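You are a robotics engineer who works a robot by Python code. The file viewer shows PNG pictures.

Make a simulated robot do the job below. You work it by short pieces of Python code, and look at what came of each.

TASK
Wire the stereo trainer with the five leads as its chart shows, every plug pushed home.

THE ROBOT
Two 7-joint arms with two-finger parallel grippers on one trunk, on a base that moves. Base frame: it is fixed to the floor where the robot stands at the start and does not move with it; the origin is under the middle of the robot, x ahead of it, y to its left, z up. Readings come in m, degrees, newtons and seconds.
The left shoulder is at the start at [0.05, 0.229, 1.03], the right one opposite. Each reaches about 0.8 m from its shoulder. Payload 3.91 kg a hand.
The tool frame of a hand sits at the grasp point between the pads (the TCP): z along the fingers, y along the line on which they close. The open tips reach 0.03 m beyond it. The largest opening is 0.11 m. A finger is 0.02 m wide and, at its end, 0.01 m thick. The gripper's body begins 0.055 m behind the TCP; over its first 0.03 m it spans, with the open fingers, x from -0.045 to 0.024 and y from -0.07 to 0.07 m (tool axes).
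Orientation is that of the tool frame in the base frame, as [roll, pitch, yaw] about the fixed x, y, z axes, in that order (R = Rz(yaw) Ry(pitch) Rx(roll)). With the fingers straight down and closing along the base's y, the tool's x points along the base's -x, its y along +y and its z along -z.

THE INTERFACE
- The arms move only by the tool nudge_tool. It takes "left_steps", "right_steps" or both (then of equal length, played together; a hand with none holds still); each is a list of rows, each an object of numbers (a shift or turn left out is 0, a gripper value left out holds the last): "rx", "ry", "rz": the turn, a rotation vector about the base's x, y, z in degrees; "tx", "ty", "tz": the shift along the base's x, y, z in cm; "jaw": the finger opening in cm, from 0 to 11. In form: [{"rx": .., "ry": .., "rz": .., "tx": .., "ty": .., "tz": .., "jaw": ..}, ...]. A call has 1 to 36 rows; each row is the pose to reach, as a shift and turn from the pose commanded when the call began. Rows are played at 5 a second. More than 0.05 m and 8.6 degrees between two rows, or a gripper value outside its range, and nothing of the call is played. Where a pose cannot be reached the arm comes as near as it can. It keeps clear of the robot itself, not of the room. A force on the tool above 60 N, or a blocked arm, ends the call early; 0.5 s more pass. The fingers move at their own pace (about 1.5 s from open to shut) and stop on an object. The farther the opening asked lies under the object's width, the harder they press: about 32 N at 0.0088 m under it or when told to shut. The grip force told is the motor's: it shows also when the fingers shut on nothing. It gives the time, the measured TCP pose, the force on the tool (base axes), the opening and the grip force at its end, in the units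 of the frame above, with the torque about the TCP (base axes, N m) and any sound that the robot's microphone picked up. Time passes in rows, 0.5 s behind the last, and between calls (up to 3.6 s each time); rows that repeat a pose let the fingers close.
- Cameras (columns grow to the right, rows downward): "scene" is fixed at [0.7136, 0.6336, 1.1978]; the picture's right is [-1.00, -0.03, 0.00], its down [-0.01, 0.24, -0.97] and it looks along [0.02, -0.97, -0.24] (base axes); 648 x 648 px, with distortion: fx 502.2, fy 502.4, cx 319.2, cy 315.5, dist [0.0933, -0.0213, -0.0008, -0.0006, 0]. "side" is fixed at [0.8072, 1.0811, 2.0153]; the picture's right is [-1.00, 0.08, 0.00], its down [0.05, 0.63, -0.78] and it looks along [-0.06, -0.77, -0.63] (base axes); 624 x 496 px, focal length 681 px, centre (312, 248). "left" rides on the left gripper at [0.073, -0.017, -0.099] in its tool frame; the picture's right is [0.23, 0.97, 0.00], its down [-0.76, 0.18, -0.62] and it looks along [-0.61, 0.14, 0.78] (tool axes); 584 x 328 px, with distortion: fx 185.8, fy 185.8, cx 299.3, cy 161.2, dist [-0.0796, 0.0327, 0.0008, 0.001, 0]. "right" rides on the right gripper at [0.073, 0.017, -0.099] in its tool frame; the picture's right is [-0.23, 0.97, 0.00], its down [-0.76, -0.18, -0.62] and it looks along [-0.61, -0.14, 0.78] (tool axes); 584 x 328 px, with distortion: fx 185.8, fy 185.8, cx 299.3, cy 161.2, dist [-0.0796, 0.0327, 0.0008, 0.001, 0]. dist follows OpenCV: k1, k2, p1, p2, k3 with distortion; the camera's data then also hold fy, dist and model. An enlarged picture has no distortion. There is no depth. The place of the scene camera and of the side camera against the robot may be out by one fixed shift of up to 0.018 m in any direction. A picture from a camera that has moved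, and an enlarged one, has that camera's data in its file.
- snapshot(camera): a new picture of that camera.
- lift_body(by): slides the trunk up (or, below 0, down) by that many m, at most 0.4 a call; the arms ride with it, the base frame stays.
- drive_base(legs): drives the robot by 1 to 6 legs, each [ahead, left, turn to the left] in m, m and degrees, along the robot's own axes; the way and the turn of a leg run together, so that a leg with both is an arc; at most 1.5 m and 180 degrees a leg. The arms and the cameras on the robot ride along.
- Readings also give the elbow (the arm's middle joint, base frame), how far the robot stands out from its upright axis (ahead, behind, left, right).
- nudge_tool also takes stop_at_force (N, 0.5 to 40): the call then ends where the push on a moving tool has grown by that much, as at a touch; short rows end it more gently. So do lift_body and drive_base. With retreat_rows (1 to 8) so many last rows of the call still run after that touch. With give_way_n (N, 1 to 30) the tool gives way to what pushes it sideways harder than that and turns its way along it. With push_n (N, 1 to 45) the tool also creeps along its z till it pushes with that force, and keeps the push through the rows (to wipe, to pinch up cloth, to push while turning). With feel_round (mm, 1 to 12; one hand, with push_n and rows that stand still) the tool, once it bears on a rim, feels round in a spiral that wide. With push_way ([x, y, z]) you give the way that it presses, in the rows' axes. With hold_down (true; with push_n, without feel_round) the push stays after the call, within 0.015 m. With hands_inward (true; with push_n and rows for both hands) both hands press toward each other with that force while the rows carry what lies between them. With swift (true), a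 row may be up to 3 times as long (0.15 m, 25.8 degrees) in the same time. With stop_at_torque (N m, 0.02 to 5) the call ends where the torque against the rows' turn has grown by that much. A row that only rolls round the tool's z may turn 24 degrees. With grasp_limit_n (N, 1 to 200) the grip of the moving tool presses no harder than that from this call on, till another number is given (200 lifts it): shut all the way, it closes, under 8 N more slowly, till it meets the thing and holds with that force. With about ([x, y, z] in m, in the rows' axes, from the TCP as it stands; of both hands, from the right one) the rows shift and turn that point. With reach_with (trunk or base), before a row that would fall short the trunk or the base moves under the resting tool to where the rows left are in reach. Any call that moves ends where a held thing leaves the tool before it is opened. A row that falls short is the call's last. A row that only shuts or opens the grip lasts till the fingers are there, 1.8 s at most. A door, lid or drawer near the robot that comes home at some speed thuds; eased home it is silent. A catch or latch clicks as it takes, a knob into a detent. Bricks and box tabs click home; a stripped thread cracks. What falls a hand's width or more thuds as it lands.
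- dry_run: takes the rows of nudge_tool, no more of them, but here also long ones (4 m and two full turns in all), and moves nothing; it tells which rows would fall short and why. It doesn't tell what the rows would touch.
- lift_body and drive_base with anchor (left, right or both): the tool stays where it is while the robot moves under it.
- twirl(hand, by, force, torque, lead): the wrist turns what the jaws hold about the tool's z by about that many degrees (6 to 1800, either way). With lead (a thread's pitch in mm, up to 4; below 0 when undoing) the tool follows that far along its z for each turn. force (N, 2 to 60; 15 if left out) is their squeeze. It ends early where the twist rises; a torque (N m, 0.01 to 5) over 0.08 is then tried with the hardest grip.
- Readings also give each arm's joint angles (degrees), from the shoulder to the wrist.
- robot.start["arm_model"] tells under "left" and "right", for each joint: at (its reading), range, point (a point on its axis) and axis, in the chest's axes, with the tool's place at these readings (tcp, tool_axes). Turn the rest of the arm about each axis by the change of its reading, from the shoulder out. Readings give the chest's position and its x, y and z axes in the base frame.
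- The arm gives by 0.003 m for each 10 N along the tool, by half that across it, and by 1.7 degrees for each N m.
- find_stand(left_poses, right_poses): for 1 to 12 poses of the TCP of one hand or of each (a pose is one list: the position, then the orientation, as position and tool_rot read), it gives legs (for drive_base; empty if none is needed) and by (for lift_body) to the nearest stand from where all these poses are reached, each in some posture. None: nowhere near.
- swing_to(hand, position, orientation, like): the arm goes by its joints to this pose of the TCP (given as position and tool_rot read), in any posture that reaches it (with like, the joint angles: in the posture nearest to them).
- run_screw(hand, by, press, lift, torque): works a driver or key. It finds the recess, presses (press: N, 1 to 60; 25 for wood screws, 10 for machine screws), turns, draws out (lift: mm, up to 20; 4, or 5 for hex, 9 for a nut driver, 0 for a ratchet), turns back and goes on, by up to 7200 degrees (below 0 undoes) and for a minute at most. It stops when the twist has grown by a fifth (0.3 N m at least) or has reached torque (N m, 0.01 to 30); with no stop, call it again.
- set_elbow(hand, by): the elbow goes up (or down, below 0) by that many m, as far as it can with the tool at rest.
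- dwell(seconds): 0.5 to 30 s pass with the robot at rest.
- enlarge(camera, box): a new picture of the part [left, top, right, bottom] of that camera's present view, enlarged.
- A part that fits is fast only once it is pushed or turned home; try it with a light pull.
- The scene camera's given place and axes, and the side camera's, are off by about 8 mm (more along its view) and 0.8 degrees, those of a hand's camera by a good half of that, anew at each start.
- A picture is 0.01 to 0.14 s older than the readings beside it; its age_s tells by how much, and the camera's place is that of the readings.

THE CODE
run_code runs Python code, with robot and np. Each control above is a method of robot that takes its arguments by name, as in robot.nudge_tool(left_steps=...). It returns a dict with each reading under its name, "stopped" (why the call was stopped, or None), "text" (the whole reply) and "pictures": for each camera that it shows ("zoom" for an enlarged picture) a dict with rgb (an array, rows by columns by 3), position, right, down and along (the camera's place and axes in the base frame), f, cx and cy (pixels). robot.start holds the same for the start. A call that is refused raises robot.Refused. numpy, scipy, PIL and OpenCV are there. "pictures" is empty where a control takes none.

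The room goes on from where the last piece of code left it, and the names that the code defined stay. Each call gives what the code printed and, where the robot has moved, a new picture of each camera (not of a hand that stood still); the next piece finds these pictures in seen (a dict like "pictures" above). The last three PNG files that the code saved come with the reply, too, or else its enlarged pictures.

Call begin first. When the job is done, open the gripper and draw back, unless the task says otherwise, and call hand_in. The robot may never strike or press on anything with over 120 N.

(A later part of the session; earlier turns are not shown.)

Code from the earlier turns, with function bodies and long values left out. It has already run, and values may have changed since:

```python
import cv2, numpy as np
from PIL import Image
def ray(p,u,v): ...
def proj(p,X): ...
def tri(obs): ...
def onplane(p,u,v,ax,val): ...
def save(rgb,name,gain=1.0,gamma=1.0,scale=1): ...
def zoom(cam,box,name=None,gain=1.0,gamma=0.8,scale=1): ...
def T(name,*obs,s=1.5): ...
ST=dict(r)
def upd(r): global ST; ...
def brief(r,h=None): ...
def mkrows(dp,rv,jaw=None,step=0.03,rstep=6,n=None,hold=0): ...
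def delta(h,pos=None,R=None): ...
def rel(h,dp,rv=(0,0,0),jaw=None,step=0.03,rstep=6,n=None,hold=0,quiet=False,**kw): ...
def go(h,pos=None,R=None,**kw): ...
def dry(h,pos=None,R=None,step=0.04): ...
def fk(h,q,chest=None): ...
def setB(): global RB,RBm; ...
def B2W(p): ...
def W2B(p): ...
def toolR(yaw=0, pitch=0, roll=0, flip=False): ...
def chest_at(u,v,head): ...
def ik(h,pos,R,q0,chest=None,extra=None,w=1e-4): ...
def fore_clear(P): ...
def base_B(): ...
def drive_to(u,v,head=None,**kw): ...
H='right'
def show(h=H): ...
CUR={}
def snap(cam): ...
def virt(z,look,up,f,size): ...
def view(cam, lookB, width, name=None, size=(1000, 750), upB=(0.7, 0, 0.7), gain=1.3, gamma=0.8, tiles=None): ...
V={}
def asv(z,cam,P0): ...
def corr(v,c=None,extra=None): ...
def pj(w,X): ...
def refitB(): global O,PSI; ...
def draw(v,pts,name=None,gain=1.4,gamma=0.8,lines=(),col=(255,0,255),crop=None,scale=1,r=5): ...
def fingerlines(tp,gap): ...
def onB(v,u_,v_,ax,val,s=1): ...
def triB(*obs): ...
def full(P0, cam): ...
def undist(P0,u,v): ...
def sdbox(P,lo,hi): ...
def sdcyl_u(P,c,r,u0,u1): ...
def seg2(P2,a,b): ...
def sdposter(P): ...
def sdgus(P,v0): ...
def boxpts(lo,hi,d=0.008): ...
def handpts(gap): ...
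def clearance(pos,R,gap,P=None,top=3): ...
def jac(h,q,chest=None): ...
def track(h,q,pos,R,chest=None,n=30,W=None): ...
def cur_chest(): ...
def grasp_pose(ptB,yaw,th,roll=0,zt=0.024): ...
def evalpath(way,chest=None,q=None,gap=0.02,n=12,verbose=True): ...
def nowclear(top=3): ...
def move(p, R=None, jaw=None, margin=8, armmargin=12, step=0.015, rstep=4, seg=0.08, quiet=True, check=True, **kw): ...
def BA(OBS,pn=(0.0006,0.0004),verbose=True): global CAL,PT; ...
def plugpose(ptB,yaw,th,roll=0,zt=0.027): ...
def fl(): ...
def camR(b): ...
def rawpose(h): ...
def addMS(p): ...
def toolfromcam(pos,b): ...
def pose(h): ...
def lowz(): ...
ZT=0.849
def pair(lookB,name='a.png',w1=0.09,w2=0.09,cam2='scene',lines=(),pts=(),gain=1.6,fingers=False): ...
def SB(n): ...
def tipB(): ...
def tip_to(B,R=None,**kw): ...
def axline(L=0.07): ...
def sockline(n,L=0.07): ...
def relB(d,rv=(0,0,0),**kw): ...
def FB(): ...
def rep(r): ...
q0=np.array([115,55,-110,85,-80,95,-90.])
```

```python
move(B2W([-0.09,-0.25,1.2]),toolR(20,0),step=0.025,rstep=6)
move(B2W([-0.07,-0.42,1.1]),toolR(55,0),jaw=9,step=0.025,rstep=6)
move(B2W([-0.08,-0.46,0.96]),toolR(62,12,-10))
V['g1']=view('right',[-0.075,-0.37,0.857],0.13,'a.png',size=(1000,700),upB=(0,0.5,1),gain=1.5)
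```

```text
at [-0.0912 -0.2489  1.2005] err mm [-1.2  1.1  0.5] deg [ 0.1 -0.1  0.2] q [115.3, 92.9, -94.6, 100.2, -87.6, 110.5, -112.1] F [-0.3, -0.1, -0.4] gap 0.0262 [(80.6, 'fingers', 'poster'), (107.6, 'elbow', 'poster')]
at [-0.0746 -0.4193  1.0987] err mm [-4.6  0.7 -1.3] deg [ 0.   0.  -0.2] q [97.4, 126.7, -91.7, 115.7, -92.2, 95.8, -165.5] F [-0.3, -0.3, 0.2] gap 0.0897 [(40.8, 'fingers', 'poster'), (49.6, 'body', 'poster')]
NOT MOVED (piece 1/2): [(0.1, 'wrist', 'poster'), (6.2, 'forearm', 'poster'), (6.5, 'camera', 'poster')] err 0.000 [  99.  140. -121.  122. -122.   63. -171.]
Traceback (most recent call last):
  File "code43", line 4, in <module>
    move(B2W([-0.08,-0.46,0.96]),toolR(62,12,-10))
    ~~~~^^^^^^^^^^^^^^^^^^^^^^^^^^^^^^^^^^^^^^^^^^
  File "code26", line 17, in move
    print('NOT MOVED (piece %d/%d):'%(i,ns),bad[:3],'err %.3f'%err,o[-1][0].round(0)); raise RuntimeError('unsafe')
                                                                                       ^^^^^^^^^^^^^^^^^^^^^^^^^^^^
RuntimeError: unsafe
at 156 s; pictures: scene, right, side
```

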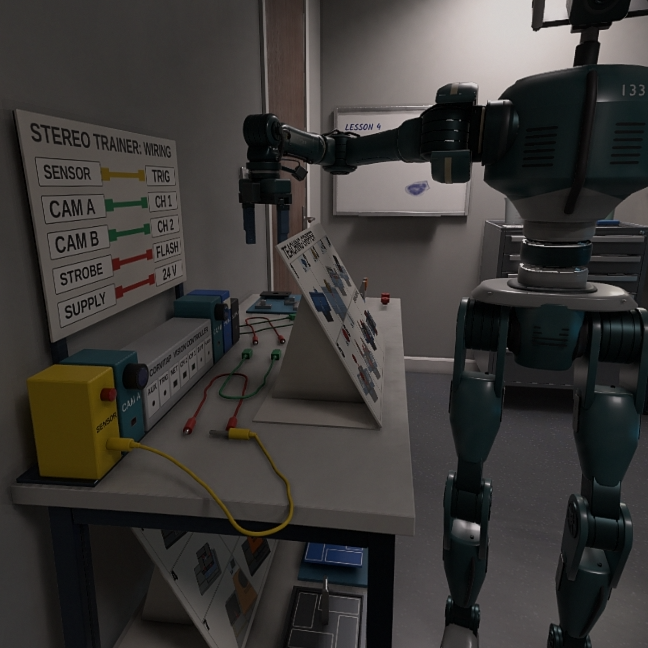

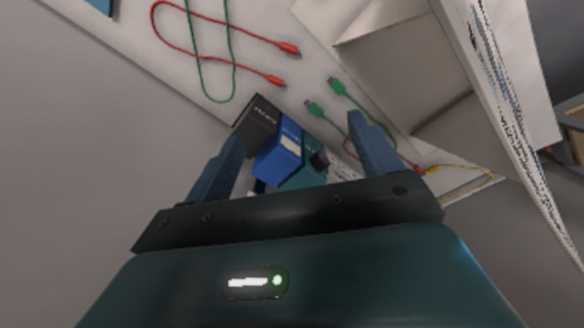

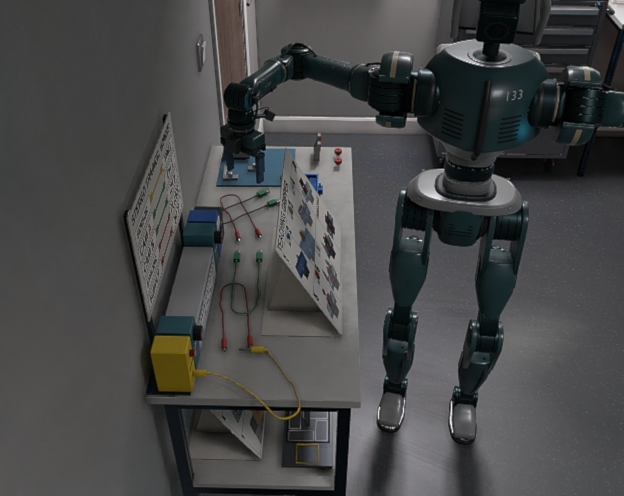

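```python
move(B2W([-0.07,-0.45,1.01]),toolR(52,0))
V['g1']=view('right',[-0.075,-0.37,0.857],0.12,'a.png',size=(1000,700),upB=(0,0.5,1),gain=1.5)
V['far1']=view('right',[-0.04,-0.50,0.857],0.3,'b.png',size=(1200,900),upB=(1,0,0),gain=1.5)
```

```text
at [-0.0704 -0.4486  1.0076] err mm [-0.4  1.4 -2.4] deg [-0.2  0.  -0.1] q [97.3, 130.9, -108.2, 113.4, -99.6, 80.5, -167.4] F [0.1, -0.7, 0.4] gap 0.0897 [(15.3, 'camera', 'poster'), (39.6, 'fingers', 'supply')]
at 159 s; pictures: scene, right, side, a.png, b.png
```

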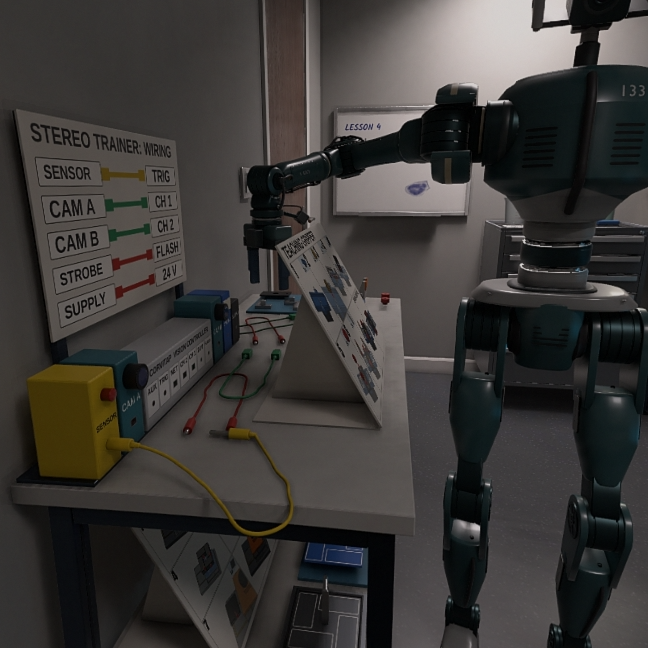

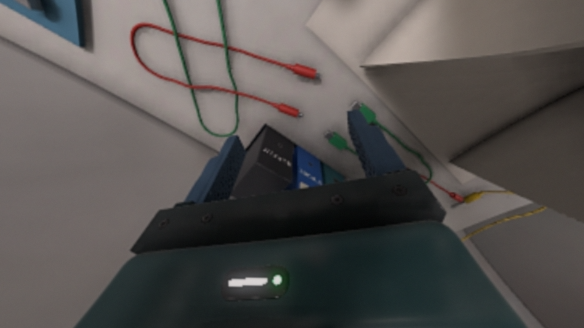

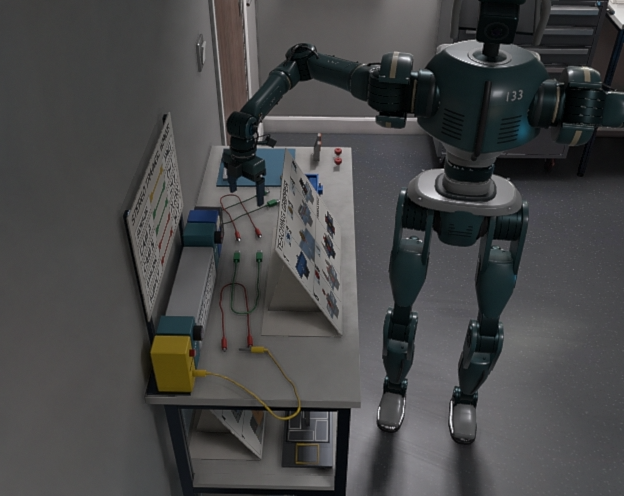

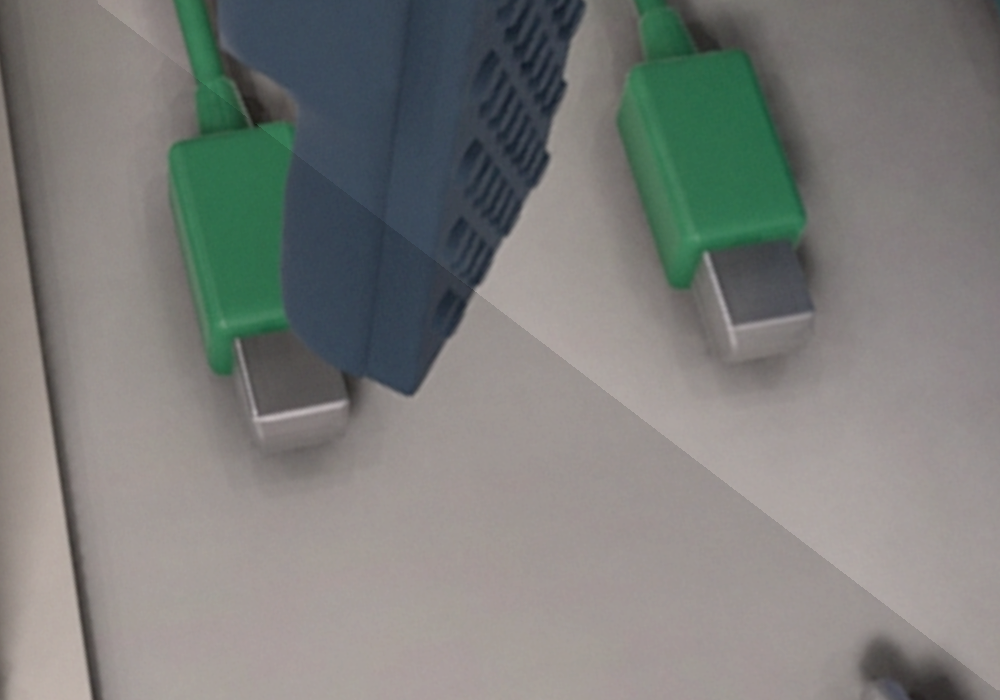

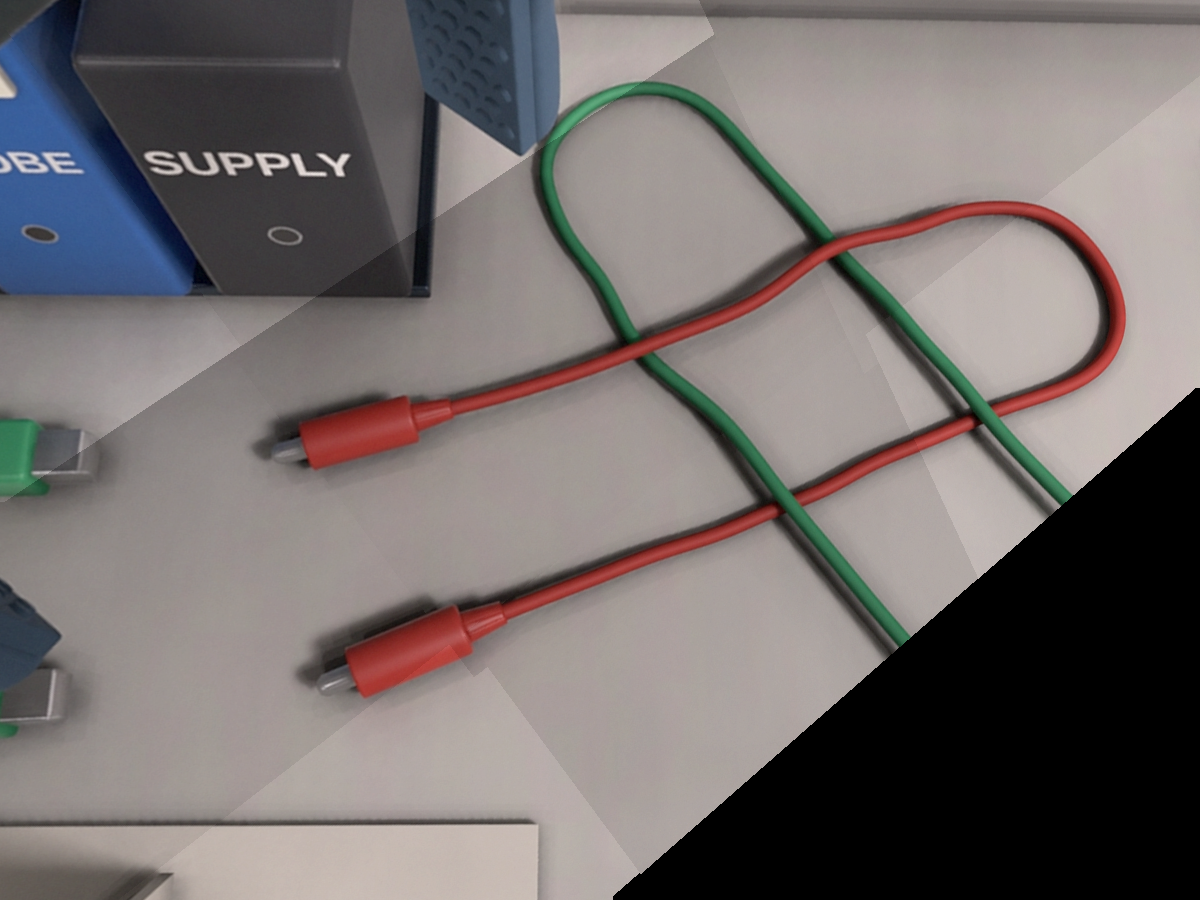

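```python
v=view('right',[-0.045,-0.362,0.857],0.05,'a.png',size=(800,800),upB=(0,0.5,1),gain=1.6,gamma=1.2,tiles=(1,1))
for n,(a,b,z) in dict(bl=(630,68,0.8635),br=(743,52,0.8635),fl=(688,238,0.8635),fr=(803,218,0.8635),sl=(736,324,0.8605),sr=(811,313,0.8605),Rbl=(174,145,0.8635),Rfl=(220,323,0.8635),Rsl=(257,418,0.8605),Rsr=(345,402,0.8605)).items(): print(n,onB(V['g1'],a,b,2,z))
print(triB(('g1',688,238),('s4',1206,523)),triB(('g1',630,68),('s4',1131,509)))
print(triB(('g1',736,324),('s4',1243,524)),triB(('g1',811,313),('s4',1250,495)))
for n in('SUPPLY','STROBE'): print(n,pj(corr(V['far1']),PT[n]))
```

```text
bl [-0.0554 -0.3326  0.8635]
br [-0.0401 -0.3323  0.8635]
fl [-0.0542 -0.3582  0.8635]
fr [-0.0391 -0.3576  0.8635]
sl [-0.0504 -0.3694  0.8605]
sr [-0.0406 -0.3694  0.8605]
Rbl [-0.1144 -0.3357  0.8635]
Rfl [-0.1128 -0.361   0.8635]
Rsl [-0.1103 -0.3726  0.8605]
Rsr [-0.0997 -0.3722  0.8605]
(array([-0.0543, -0.3584,  0.8639]), [0.1, 0.1]) (array([-0.056 , -0.3331,  0.8643]), [0.3, 0.3])
(array([-0.0506, -0.3699,  0.8615]), [0.1, 0.1]) (array([-0.04  , -0.3695,  0.8607]), [0.7, 0.7])
SUPPLY [285.7993 229.1407]
STROBE [ 38.7196 226.3451]
at 159 s; pictures: a.png
```

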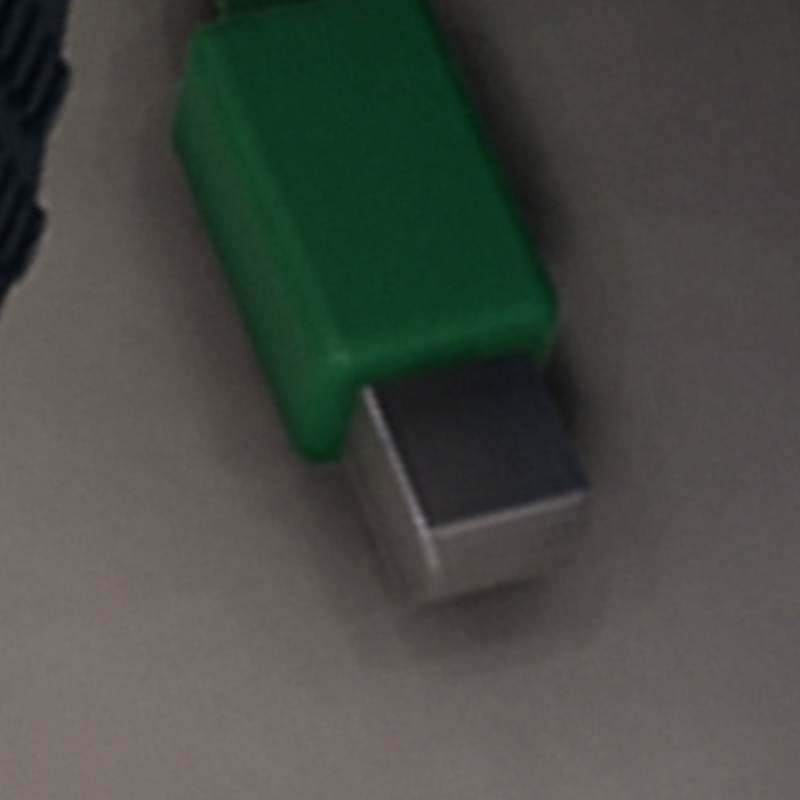

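```python
move(B2W([-0.06,-0.40,1.1]),toolR(40,0),jaw=3.8)
move(B2W([-0.06,-0.37,1.1]),toolR(-90,0),rstep=6)
ROLL=8
p,R=plugpose([-0.054,-0.360,0.96],-90,0,ROLL,zt=0.025); print(clearance(p,R,0.038))
p2,R=plugpose([-0.054,-0.360,0.858],-90,0,ROLL,zt=0.025); print(clearance(p2,R,0.038,top=5))
move(p,R)
a,b=pair([-0.05,-0.355,0.87],w1=0.16,w2=0.2,fingers=True,pts=[B2W([-0.0543,-0.3584,0.8639]),B2W([-0.0391,-0.3576,0.8639])])
```

```text
at [-0.0592 -0.4005  1.0971] err mm [ 0.8 -0.5 -2.9] deg [-0.1  0.1 -0.1] q [97.9, 122.4, -92.6, 111.3, -92.5, 95.4, -150.6] F [-0.2, 1.2, -0.6] gap 0.0374 [(65.8, 'body', 'poster'), (72.1, 'camera', 'poster')]
at [-0.0602 -0.3704  1.0987] err mm [-0.2 -0.4 -1.3] deg [0.  0.  0.1] q [98.6, 117.4, -92.9, 109.8, -92.1, 95.8, -17.2] F [-0.7, -0.6, -0.2] gap 0.0374 [(63.9, 'body', 'poster'), (77.3, 'fingers', 'poster')]
[(22.1, 'fingers', 'strobe'), (26.4, 'fingers', 'camB'), (36.9, 'fingers', 'supply')]
[(6.7, 'body', 'strobe'), (8.7, 'body', 'camB'), (15.6, 'body', 'supply'), (21.8, 'fingers', 'strobe'), (26.8, 'camera', 'camB')]
at [-0.0557 -0.3611  0.9856] err mm [ 1.8 -1.1  0.8] deg [ 0.1 -0.1  0. ] q [97.3, 114.5, -115.3, 110.6, -108.0, 72.2, -9.0] F [-0.8, -0.1, 0.3] gap 0.0374 [(20.8, 'fingers', 'strobe'), (27.2, 'fingers', 'camB')]
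at 170 s; pictures: scene, right, side, a.png
```

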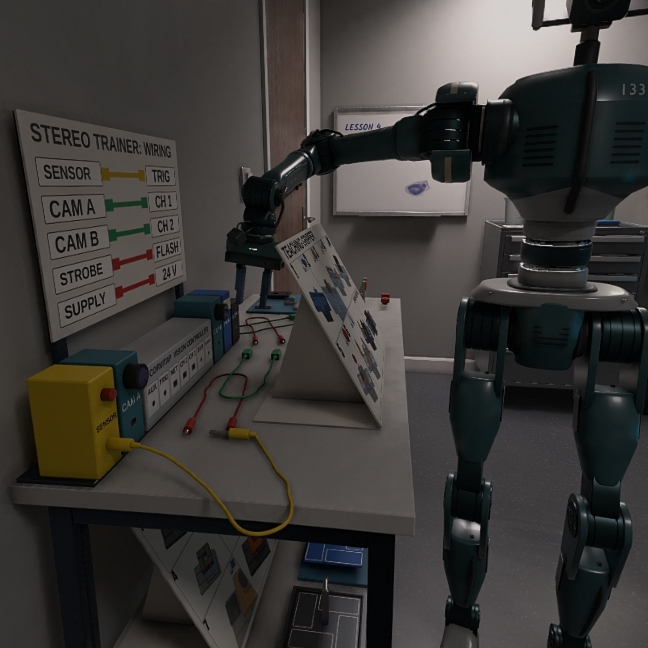

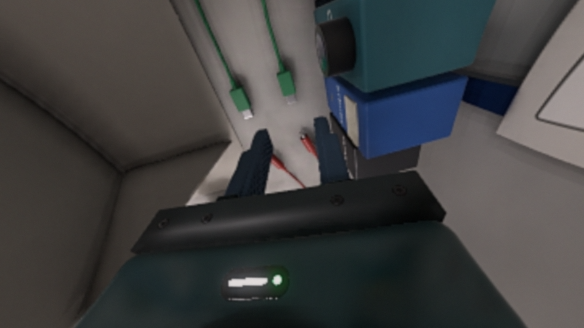

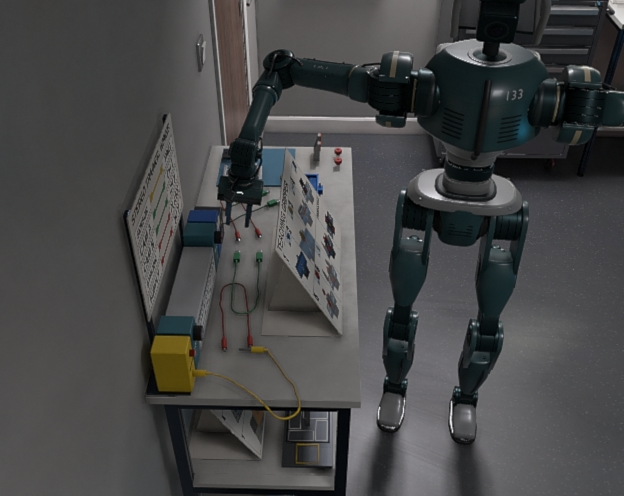

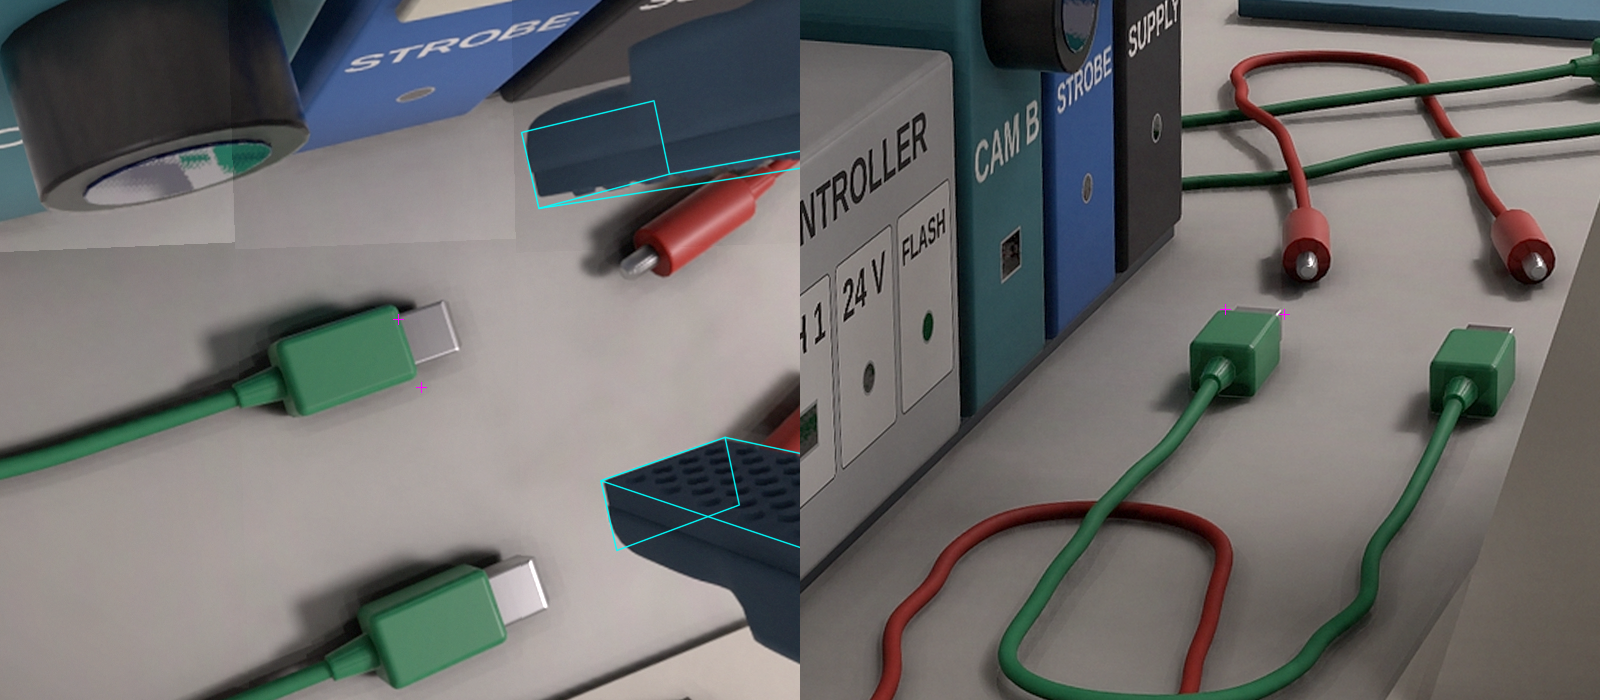

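```python
print('cached',W2B(pose(H)[0]),'raw',W2B(rawpose(H)[0]),'view',W2B(toolfromcam(a['position'],a['base'])[0]))
r=upd(robot.dwell(seconds=1)); print('after dwell',W2B(pose(H)[0]),'raw',W2B(rawpose(H)[0]),'cam',W2B(toolfromcam(CUR['right']['position'],CUR['right'])[0]))
print(pj(corr(a),PT['STROBE']))
b=view('scene',[-0.056,-0.36,0.99],0.2,size=(800,700),upB=(0,0,1)); c=view('side',[-0.056,-0.36,0.99],0.2,size=(800,700),upB=(0,0,1))
Image.fromarray(np.hstack([draw(b,[],lines=fl(),gain=1.8),draw(c,[],lines=fl(),gain=1.8)])).save('a.png')
```

```text
cached [-0.0557 -0.3611  0.9856] raw [-0.0585 -0.3612  0.9862] view [-0.055  -0.361   0.9854]
after dwell [-0.0558 -0.3614  0.9858] raw [-0.0587 -0.3615  0.9864] cam [-0.0551 -0.3613  0.9856]
[416.5418  98.4555]
at 171 s; pictures: scene, side, a.png
```

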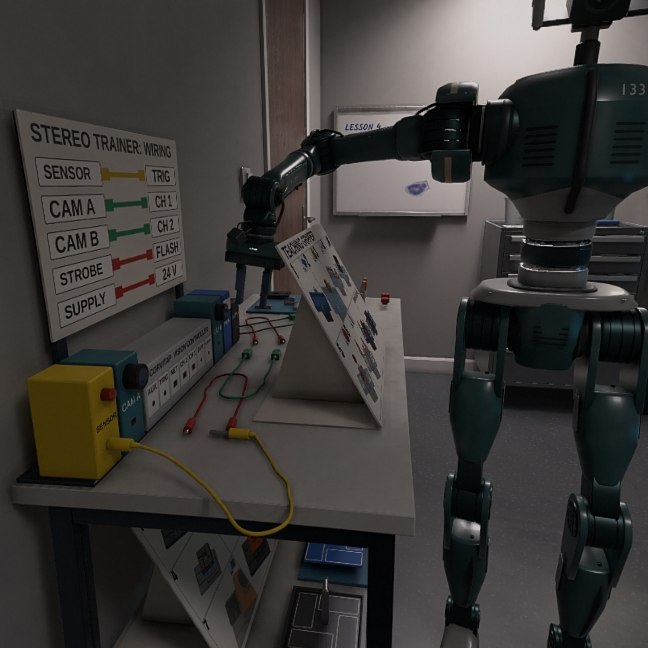

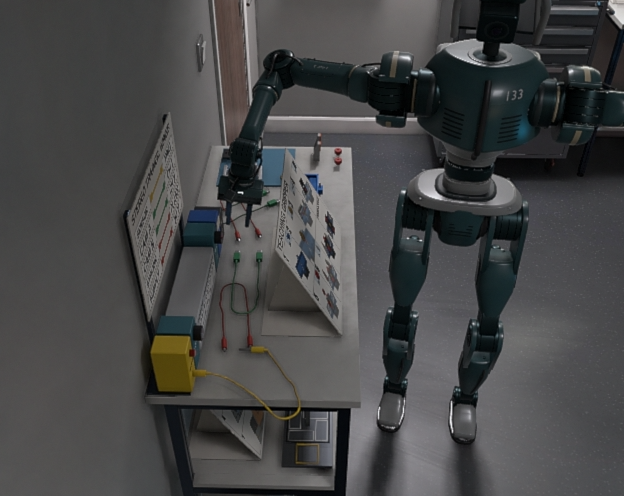

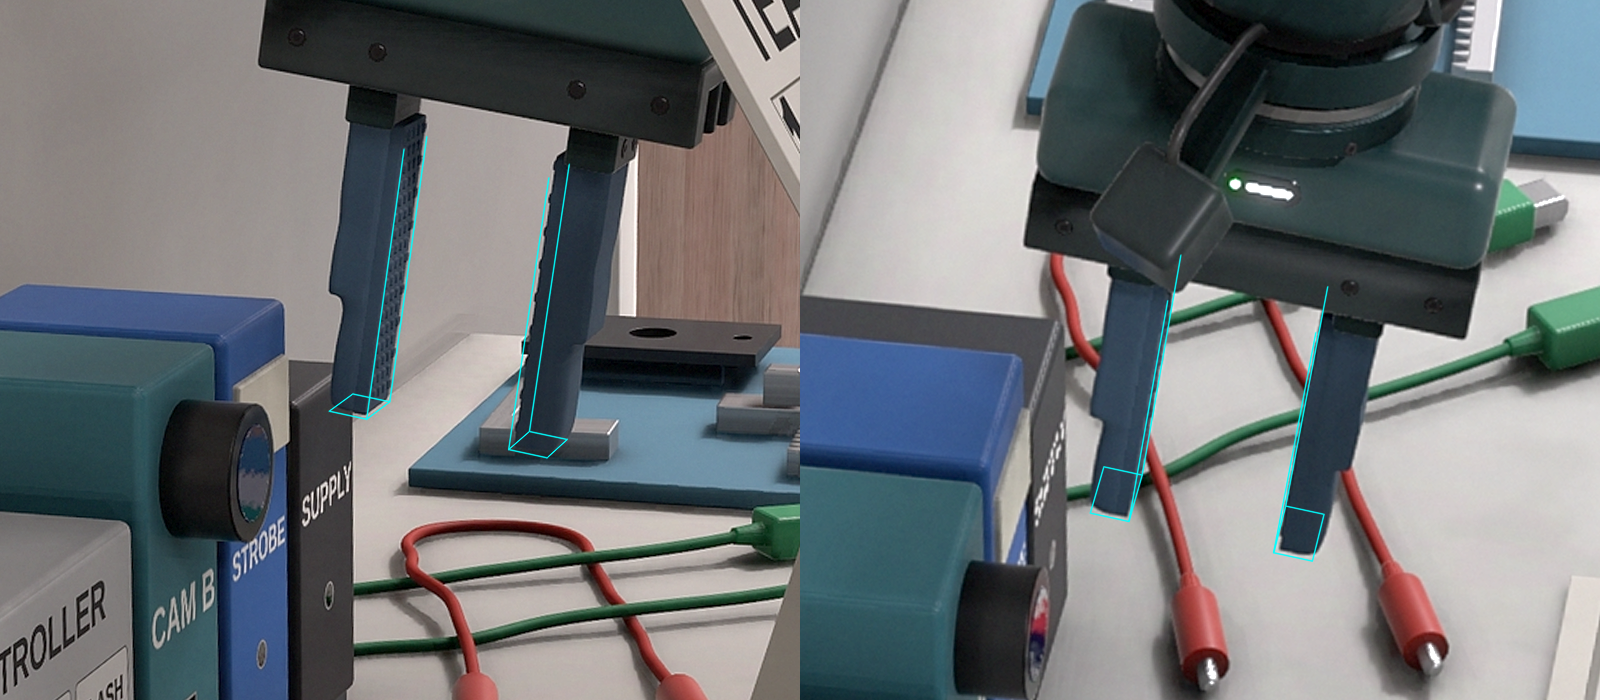

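```python
def lowz():
    p,R=pose(H); g=ST[H+'_finger_gap']/2
    return min((p+R.apply([x,y,0.03]))[2] for x in(-0.01,0.01) for y in(-g-0.009,g+0.009))
def descend(clear=0.0012,F=3.5):
    d=lowz()-(ZT+clear)
    r=rel(H,[0,0,-d],n=max(3,int(d/0.002)),stop_at_force=F,quiet=True)
    print('low %.4f'%lowz(),'F',FB(),'tcp',W2B(pose(H)[0]),nowclear(1)); return r
move(*plugpose([-0.0545,-0.360,0.885],-90,0,ROLL,zt=0.025),jaw=4.2,margin=5,step=0.008,stop_at_force=5)
r=descend()
a,b=pair([-0.05,-0.35,0.865],w1=0.1,w2=0.14)
```

```text
at [-0.0578 -0.3599  0.9103] err mm [0.1 0.1 0.6] deg [ 0.1 -0.1 -0.1] q [93.2, 106.5, -128.1, 104.0, -110.4, 55.4, -3.1] F [0.4, 0.5, 0.2] gap 0.0412 [(7.2, 'body', 'strobe'), (9.2, 'body', 'camB')]
t 178.3 stopped: stopped in row 13 (right hand): the force on the tool changed by as much as was asked; the commanded pose now lies on the row's line, as far along as the tool got
  right [0.885, -0.351, 0.8861] [172.0, -0.1, 83.9] F [-0.1, -0.9, 0.1] gap 0.0412 gf 0.1 q [84.1, 100.9, -127.3, 100.9, -109.5, 47.1, 0.8] elb [0.7912, -0.5562, 1.2789]
  # right joints allow a turn about the tool's z of: [170.0, -170.0]
  # stops so far: 1
  # stopped in row 13 (right hand): the force on the tool changed by as much as was asked; the commanded pose now lies on the row's line, as far along as the tool got
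low 0.8511 F [-0.  -0.9  0.1] tcp [-0.0593 -0.3602  0.885 ] [(8.6, 'body', 'strobe')]
at 178 s; pictures: scene, right, side, a.png
```

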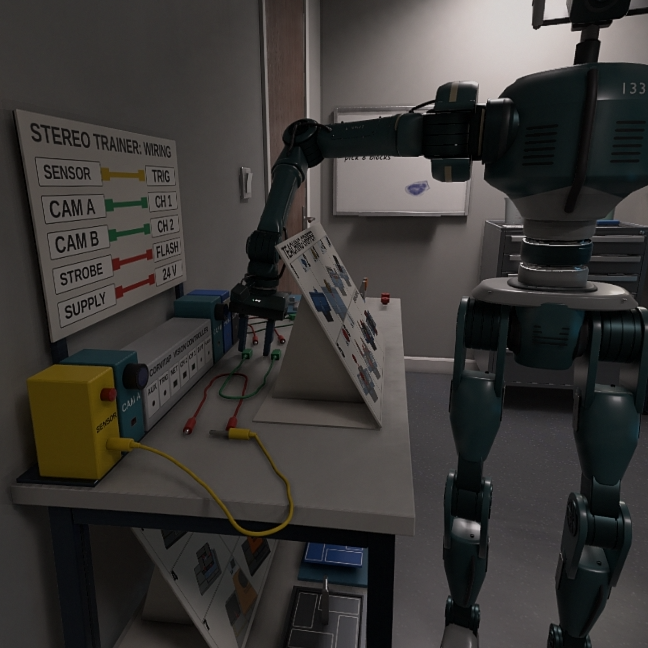

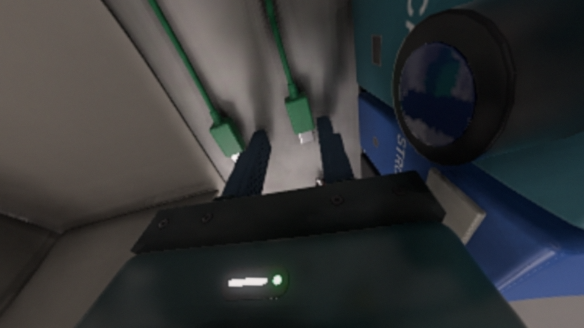

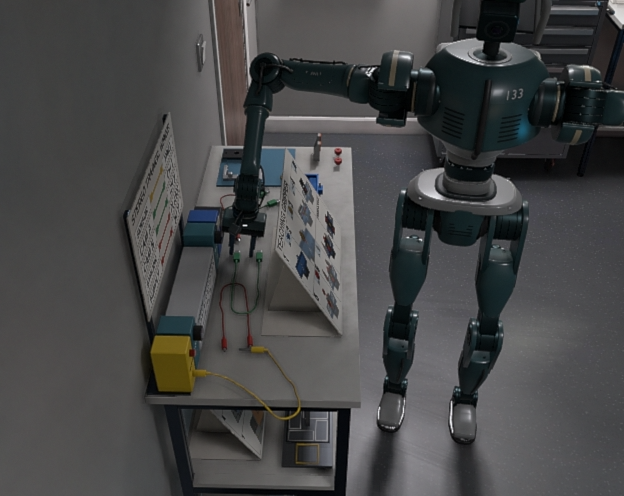

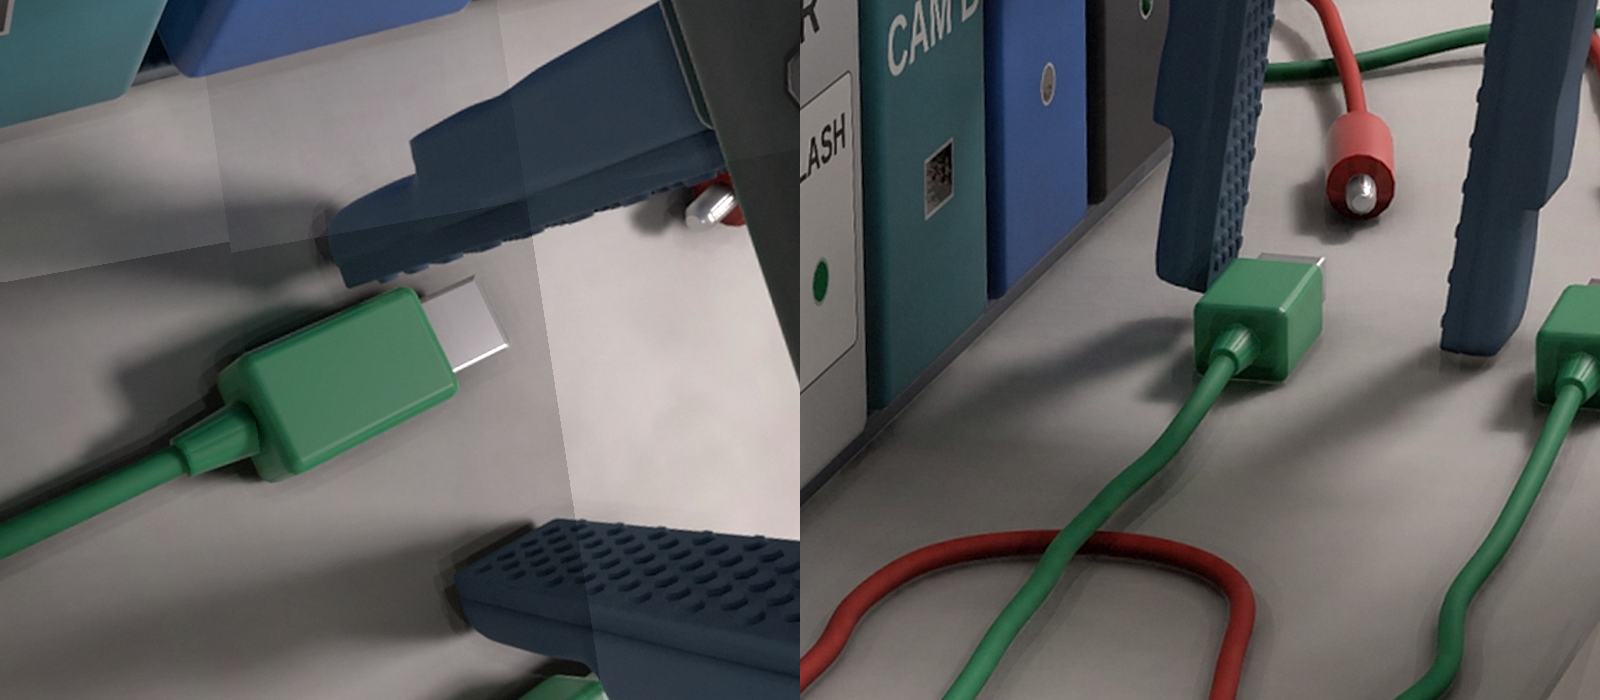

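```python
r=rel(H,[0,0,0],jaw=0,n=1,hold=6,grasp_limit_n=10,quiet=True); print(ST[H+'_finger_gap'],ST[H+'_gripper_force'],FB())
move(*plugpose([-0.0665,-0.381,0.8575],-90,0,2,zt=0.0238),margin=4,step=0.004,rstep=1.5,stop_at_force=6)
print(lowz())
r=rel(H,[0,0,0],jaw=2.6,n=1,hold=3,grasp_limit_n=200,quiet=True); print(ST[H+'_finger_gap'])
a,b=pair([-0.065,-0.365,0.86],w1=0.1,w2=0.14)
```

```text
0.0173 8.1 [ 0.5 -1.8  6.3]
t 184.2 stopped: stopped in row 6 (right hand): the force on the tool changed by as much as was asked; the commanded pose now lies on the row's line, as far along as the tool got
  right [0.8794, -0.3615, 0.8842] [176.3, -0.8, 84.0] F [-0.3, 1.2, 0.4] gap 0.0164 gf 7.6 q [79.5, 102.1, -124.0, 99.8, -101.4, 44.7, -6.6] elb [0.7856, -0.5671, 1.2795]
  # right joints allow a turn about the tool's z of: [180.0, -160.0]
  # stops so far: 1
  # stopped in row 6 (right hand): the force on the tool changed by as much as was asked; the commanded pose now lies on the row's line, as far along as the tool got
t 184.2 stopped: stopped in row 6 (right hand): the force on the tool changed by as much as was asked; the commanded pose now lies on the row's line, as far along as the tool got
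  right [0.8794, -0.3615, 0.8842] [176.3, -0.8, 84.0] F [-0.3, 1.2, 0.4] gap 0.0164 gf 7.6 q [79.5, 102.1, -124.0, 99.8, -101.4, 44.7, -6.6] elb [0.7856, -0.5671, 1.2795]
  # right joints allow a turn about the tool's z of: [180.0, -160.0]
  # stops so far: 1
  # stopped in row 6 (right hand): the force on the tool changed by as much as was asked; the commanded pose now lies on the row's line, as far along as the tool got
Traceback (most recent call last):
  File "code49", line 3, in <module>
    move(*plugpose([-0.0665,-0.381,0.8575],-90,0,2,zt=0.0238),margin=4,step=0.004,rstep=1.5,stop_at_force=6)
    ~~~~^^^^^^^^^^^^^^^^^^^^^^^^^^^^^^^^^^^^^^^^^^^^^^^^^^^^^^^^^^^^^^^^^^^^^^^^^^^^^^^^^^^^^^^^^^^^^^^^^^^^
  File "code26", line 20, in move
    brief(r,H); raise RuntimeError('stopped')
                ^^^^^^^^^^^^^^^^^^^^^^^^^^^^^
RuntimeError: stopped
at 184 s; pictures: scene, right, side
```

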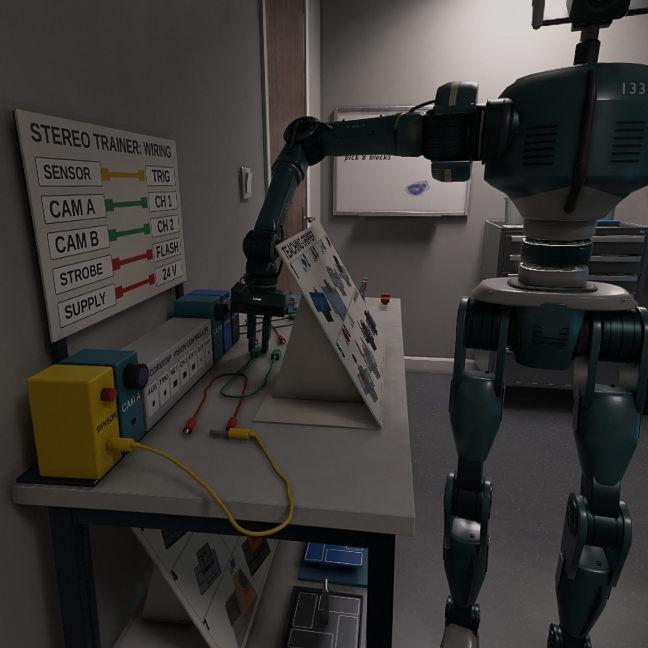

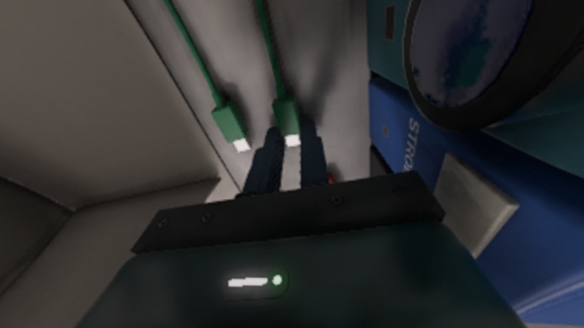

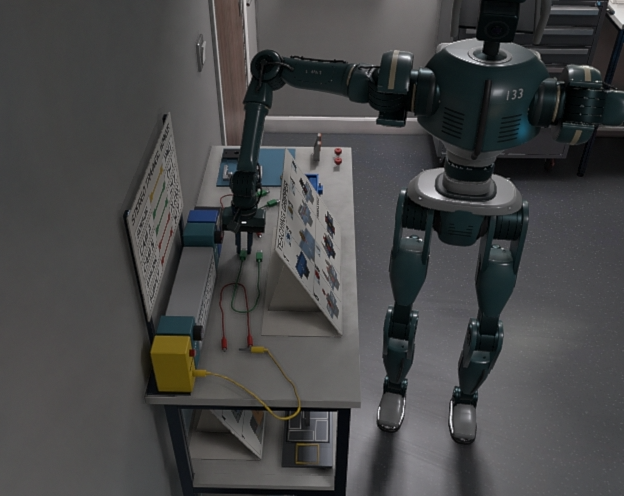

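```python
p,R=pose(H); print(W2B(p),lowz())
r=relB([0,0,0.0015],n=1,quiet=True)
pt=W2B(p+R.apply([0,0,0.026]))
move(*plugpose([-0.0665,-0.382,pt[2]+0.0015],-90,0,1,zt=0.026),margin=4,step=0.004,rstep=1.5,stop_at_force=6)
r=rel(H,[0,0,0],jaw=2.6,n=1,hold=3,grasp_limit_n=200,quiet=True); print(ST[H+'_finger_gap'],lowz())
a,b=pair([-0.065,-0.365,0.86],w1=0.1,w2=0.14)
```

```text
[-0.0639 -0.3712  0.8842] 0.8530351345466937
at [-0.0663 -0.3826  0.8849] err mm [ 0.7 -0.6 -0.8] deg [-0.1  0.1  0.2] q [79.0, 103.3, -123.5, 99.1, -96.4, 45.8, -11.9] F [0.6, 0.1, 0.0] gap 0.0165 [(8.1, 'body', 'strobe'), (10.0, 'body', 'supply')]
0.0257 0.854468119684375
at 187 s; pictures: scene, right, side, a.png
```

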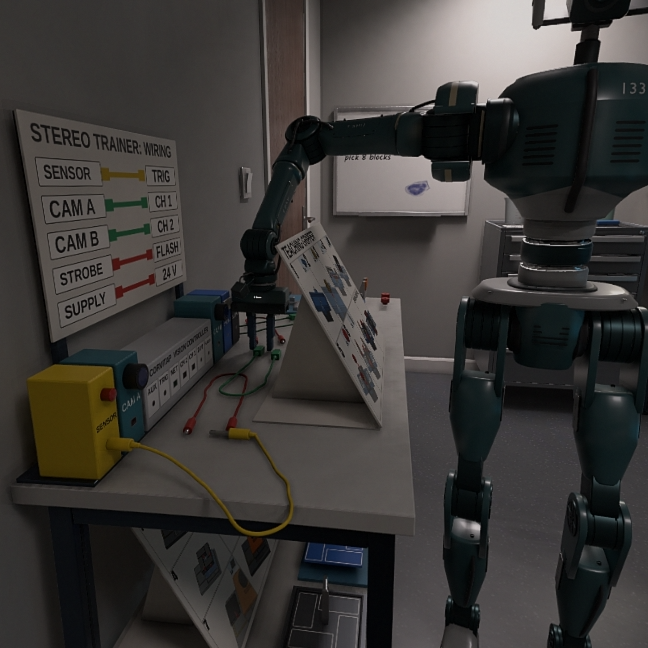

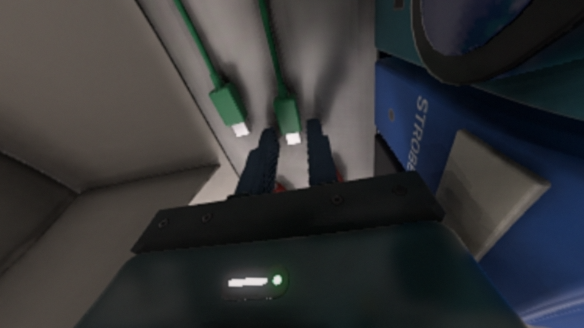

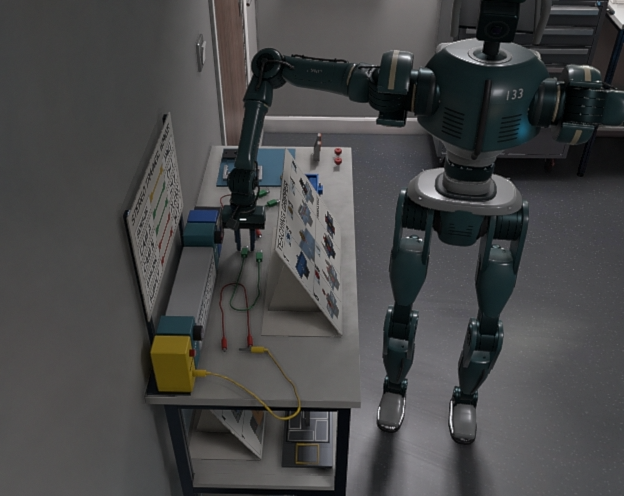

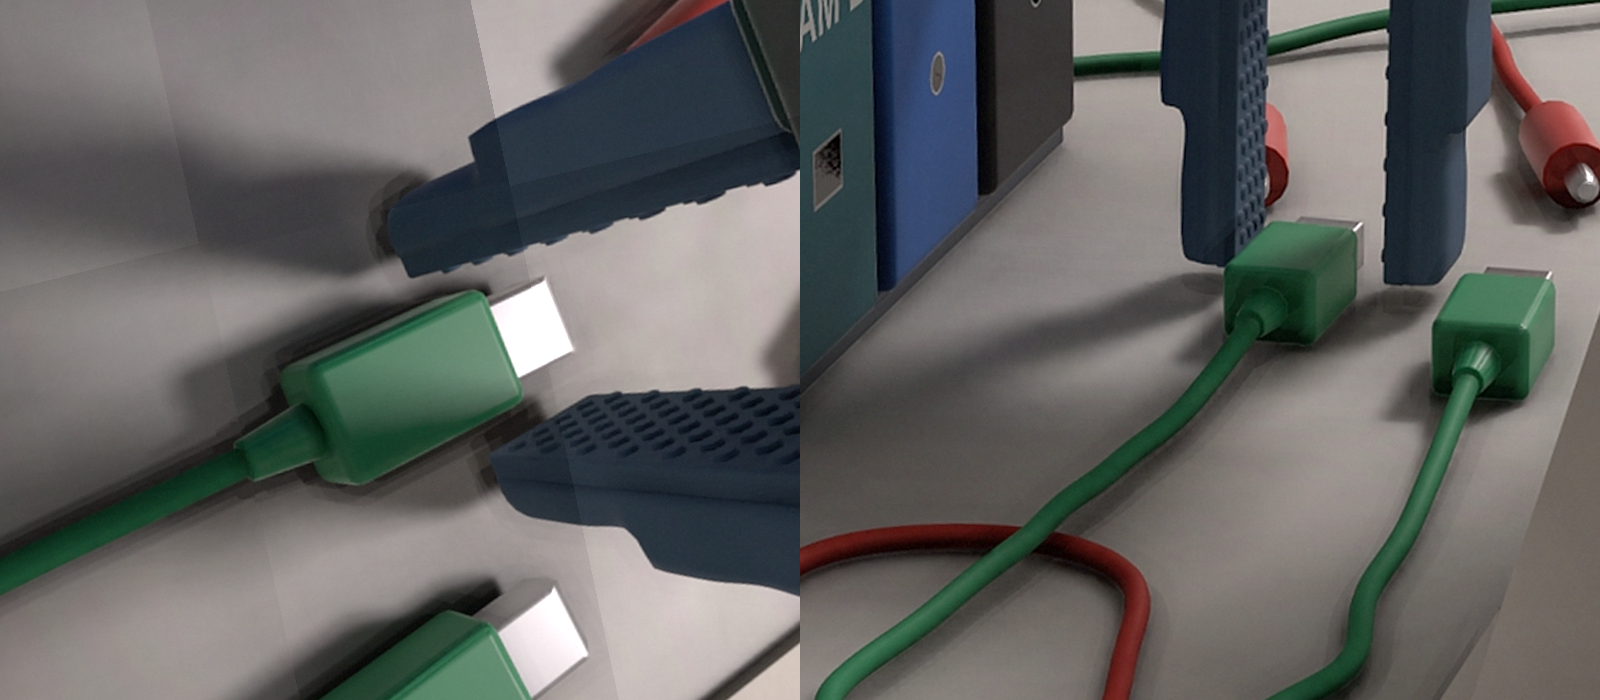

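```python
ZG=0.8565
f1,f2,b1,b2=[onB(a,*q,2,0.8638) for q in[(487,291),(521,395),(303,365),(345,470)]]; s1,s2=[onB(a,*q,2,0.8607) for q in[(548,278),(575,350)]]
front=(f1+f2)/2; back=(b1+b2)/2; print(front,back,(s1+s2)/2)
d=(front-back)/np.linalg.norm(front-back); yaw=np.degrees(np.arctan2(d[1],d[0])); g=front-0.017*d; print(yaw,g)
move(*plugpose([g[0],g[1],0.8595],-90,5,0,zt=0.024),margin=4,step=0.004,rstep=1.5,stop_at_force=5)
r=descend(0.0015)
r=rel(H,[0,0,0],jaw=0,n=1,hold=3,quiet=True); print(ST[H+'_finger_gap'],ST[H+'_gripper_force'],FB())
a,b=pair([-0.065,-0.365,0.86],w1=0.1,w2=0.14)
```

```text
[-0.0649 -0.3777  0.8638] [-0.0625 -0.3506  0.8638] [-0.0656 -0.3897  0.8607]
-95.06356540408414 [-0.0634 -0.3608  0.8638]
NOT MOVED (piece 1/1): [(3.9, 'body', 'camB')] err 0.000 [  80.   96. -123.   94.  -93.   52.  -11.]
Traceback (most recent call last):
  File "code51", line 6, in <module>
    move(*plugpose([g[0],g[1],0.8595],-90,5,0,zt=0.024),margin=4,step=0.004,rstep=1.5,stop_at_force=5)
    ~~~~^^^^^^^^^^^^^^^^^^^^^^^^^^^^^^^^^^^^^^^^^^^^^^^^^^^^^^^^^^^^^^^^^^^^^^^^^^^^^^^^^^^^^^^^^^^^^^
  File "code26", line 17, in move
    print('NOT MOVED (piece %d/%d):'%(i,ns),bad[:3],'err %.3f'%err,o[-1][0].round(0)); raise RuntimeError('unsafe')
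                                                                                       ^^^^^^^^^^^^^^^^^^^^^^^^^^^^
RuntimeError: unsafe
at 187 s; pictures: none, as the robot has not moved
```

```python
move(*plugpose([-0.066,g[1],0.8595],-90,3,0,zt=0.024),margin=4,step=0.004,rstep=1.5,stop_at_force=5)
r=descend(0.0015)
r=rel(H,[0,0,0],jaw=0,n=1,hold=3,quiet=True); print(ST[H+'_finger_gap'],ST[H+'_gripper_force'],FB())
a,b=pair([-0.065,-0.365,0.86],w1=0.1,w2=0.14)
```

```text
at [-0.0655 -0.3595  0.8842] err mm [0.5 0.1 0.7] deg [ 0.2  0.1 -0.2] q [79.0, 98.0, -122.4, 95.9, -94.1, 49.6, -10.2] F [-0.1, -0.6, 0.1] gap 0.0257 [(6.4, 'body', 'strobe'), (7.9, 'body', 'camB')]
low 0.8501 F [-0.9 -1.2  1.9] tcp [-0.0662 -0.3606  0.8806] [(6.9, 'body', 'strobe')]
0.016 31.7 [0.2 0.3 2.8]
at 191 s; pictures: scene, right, side, a.png
```

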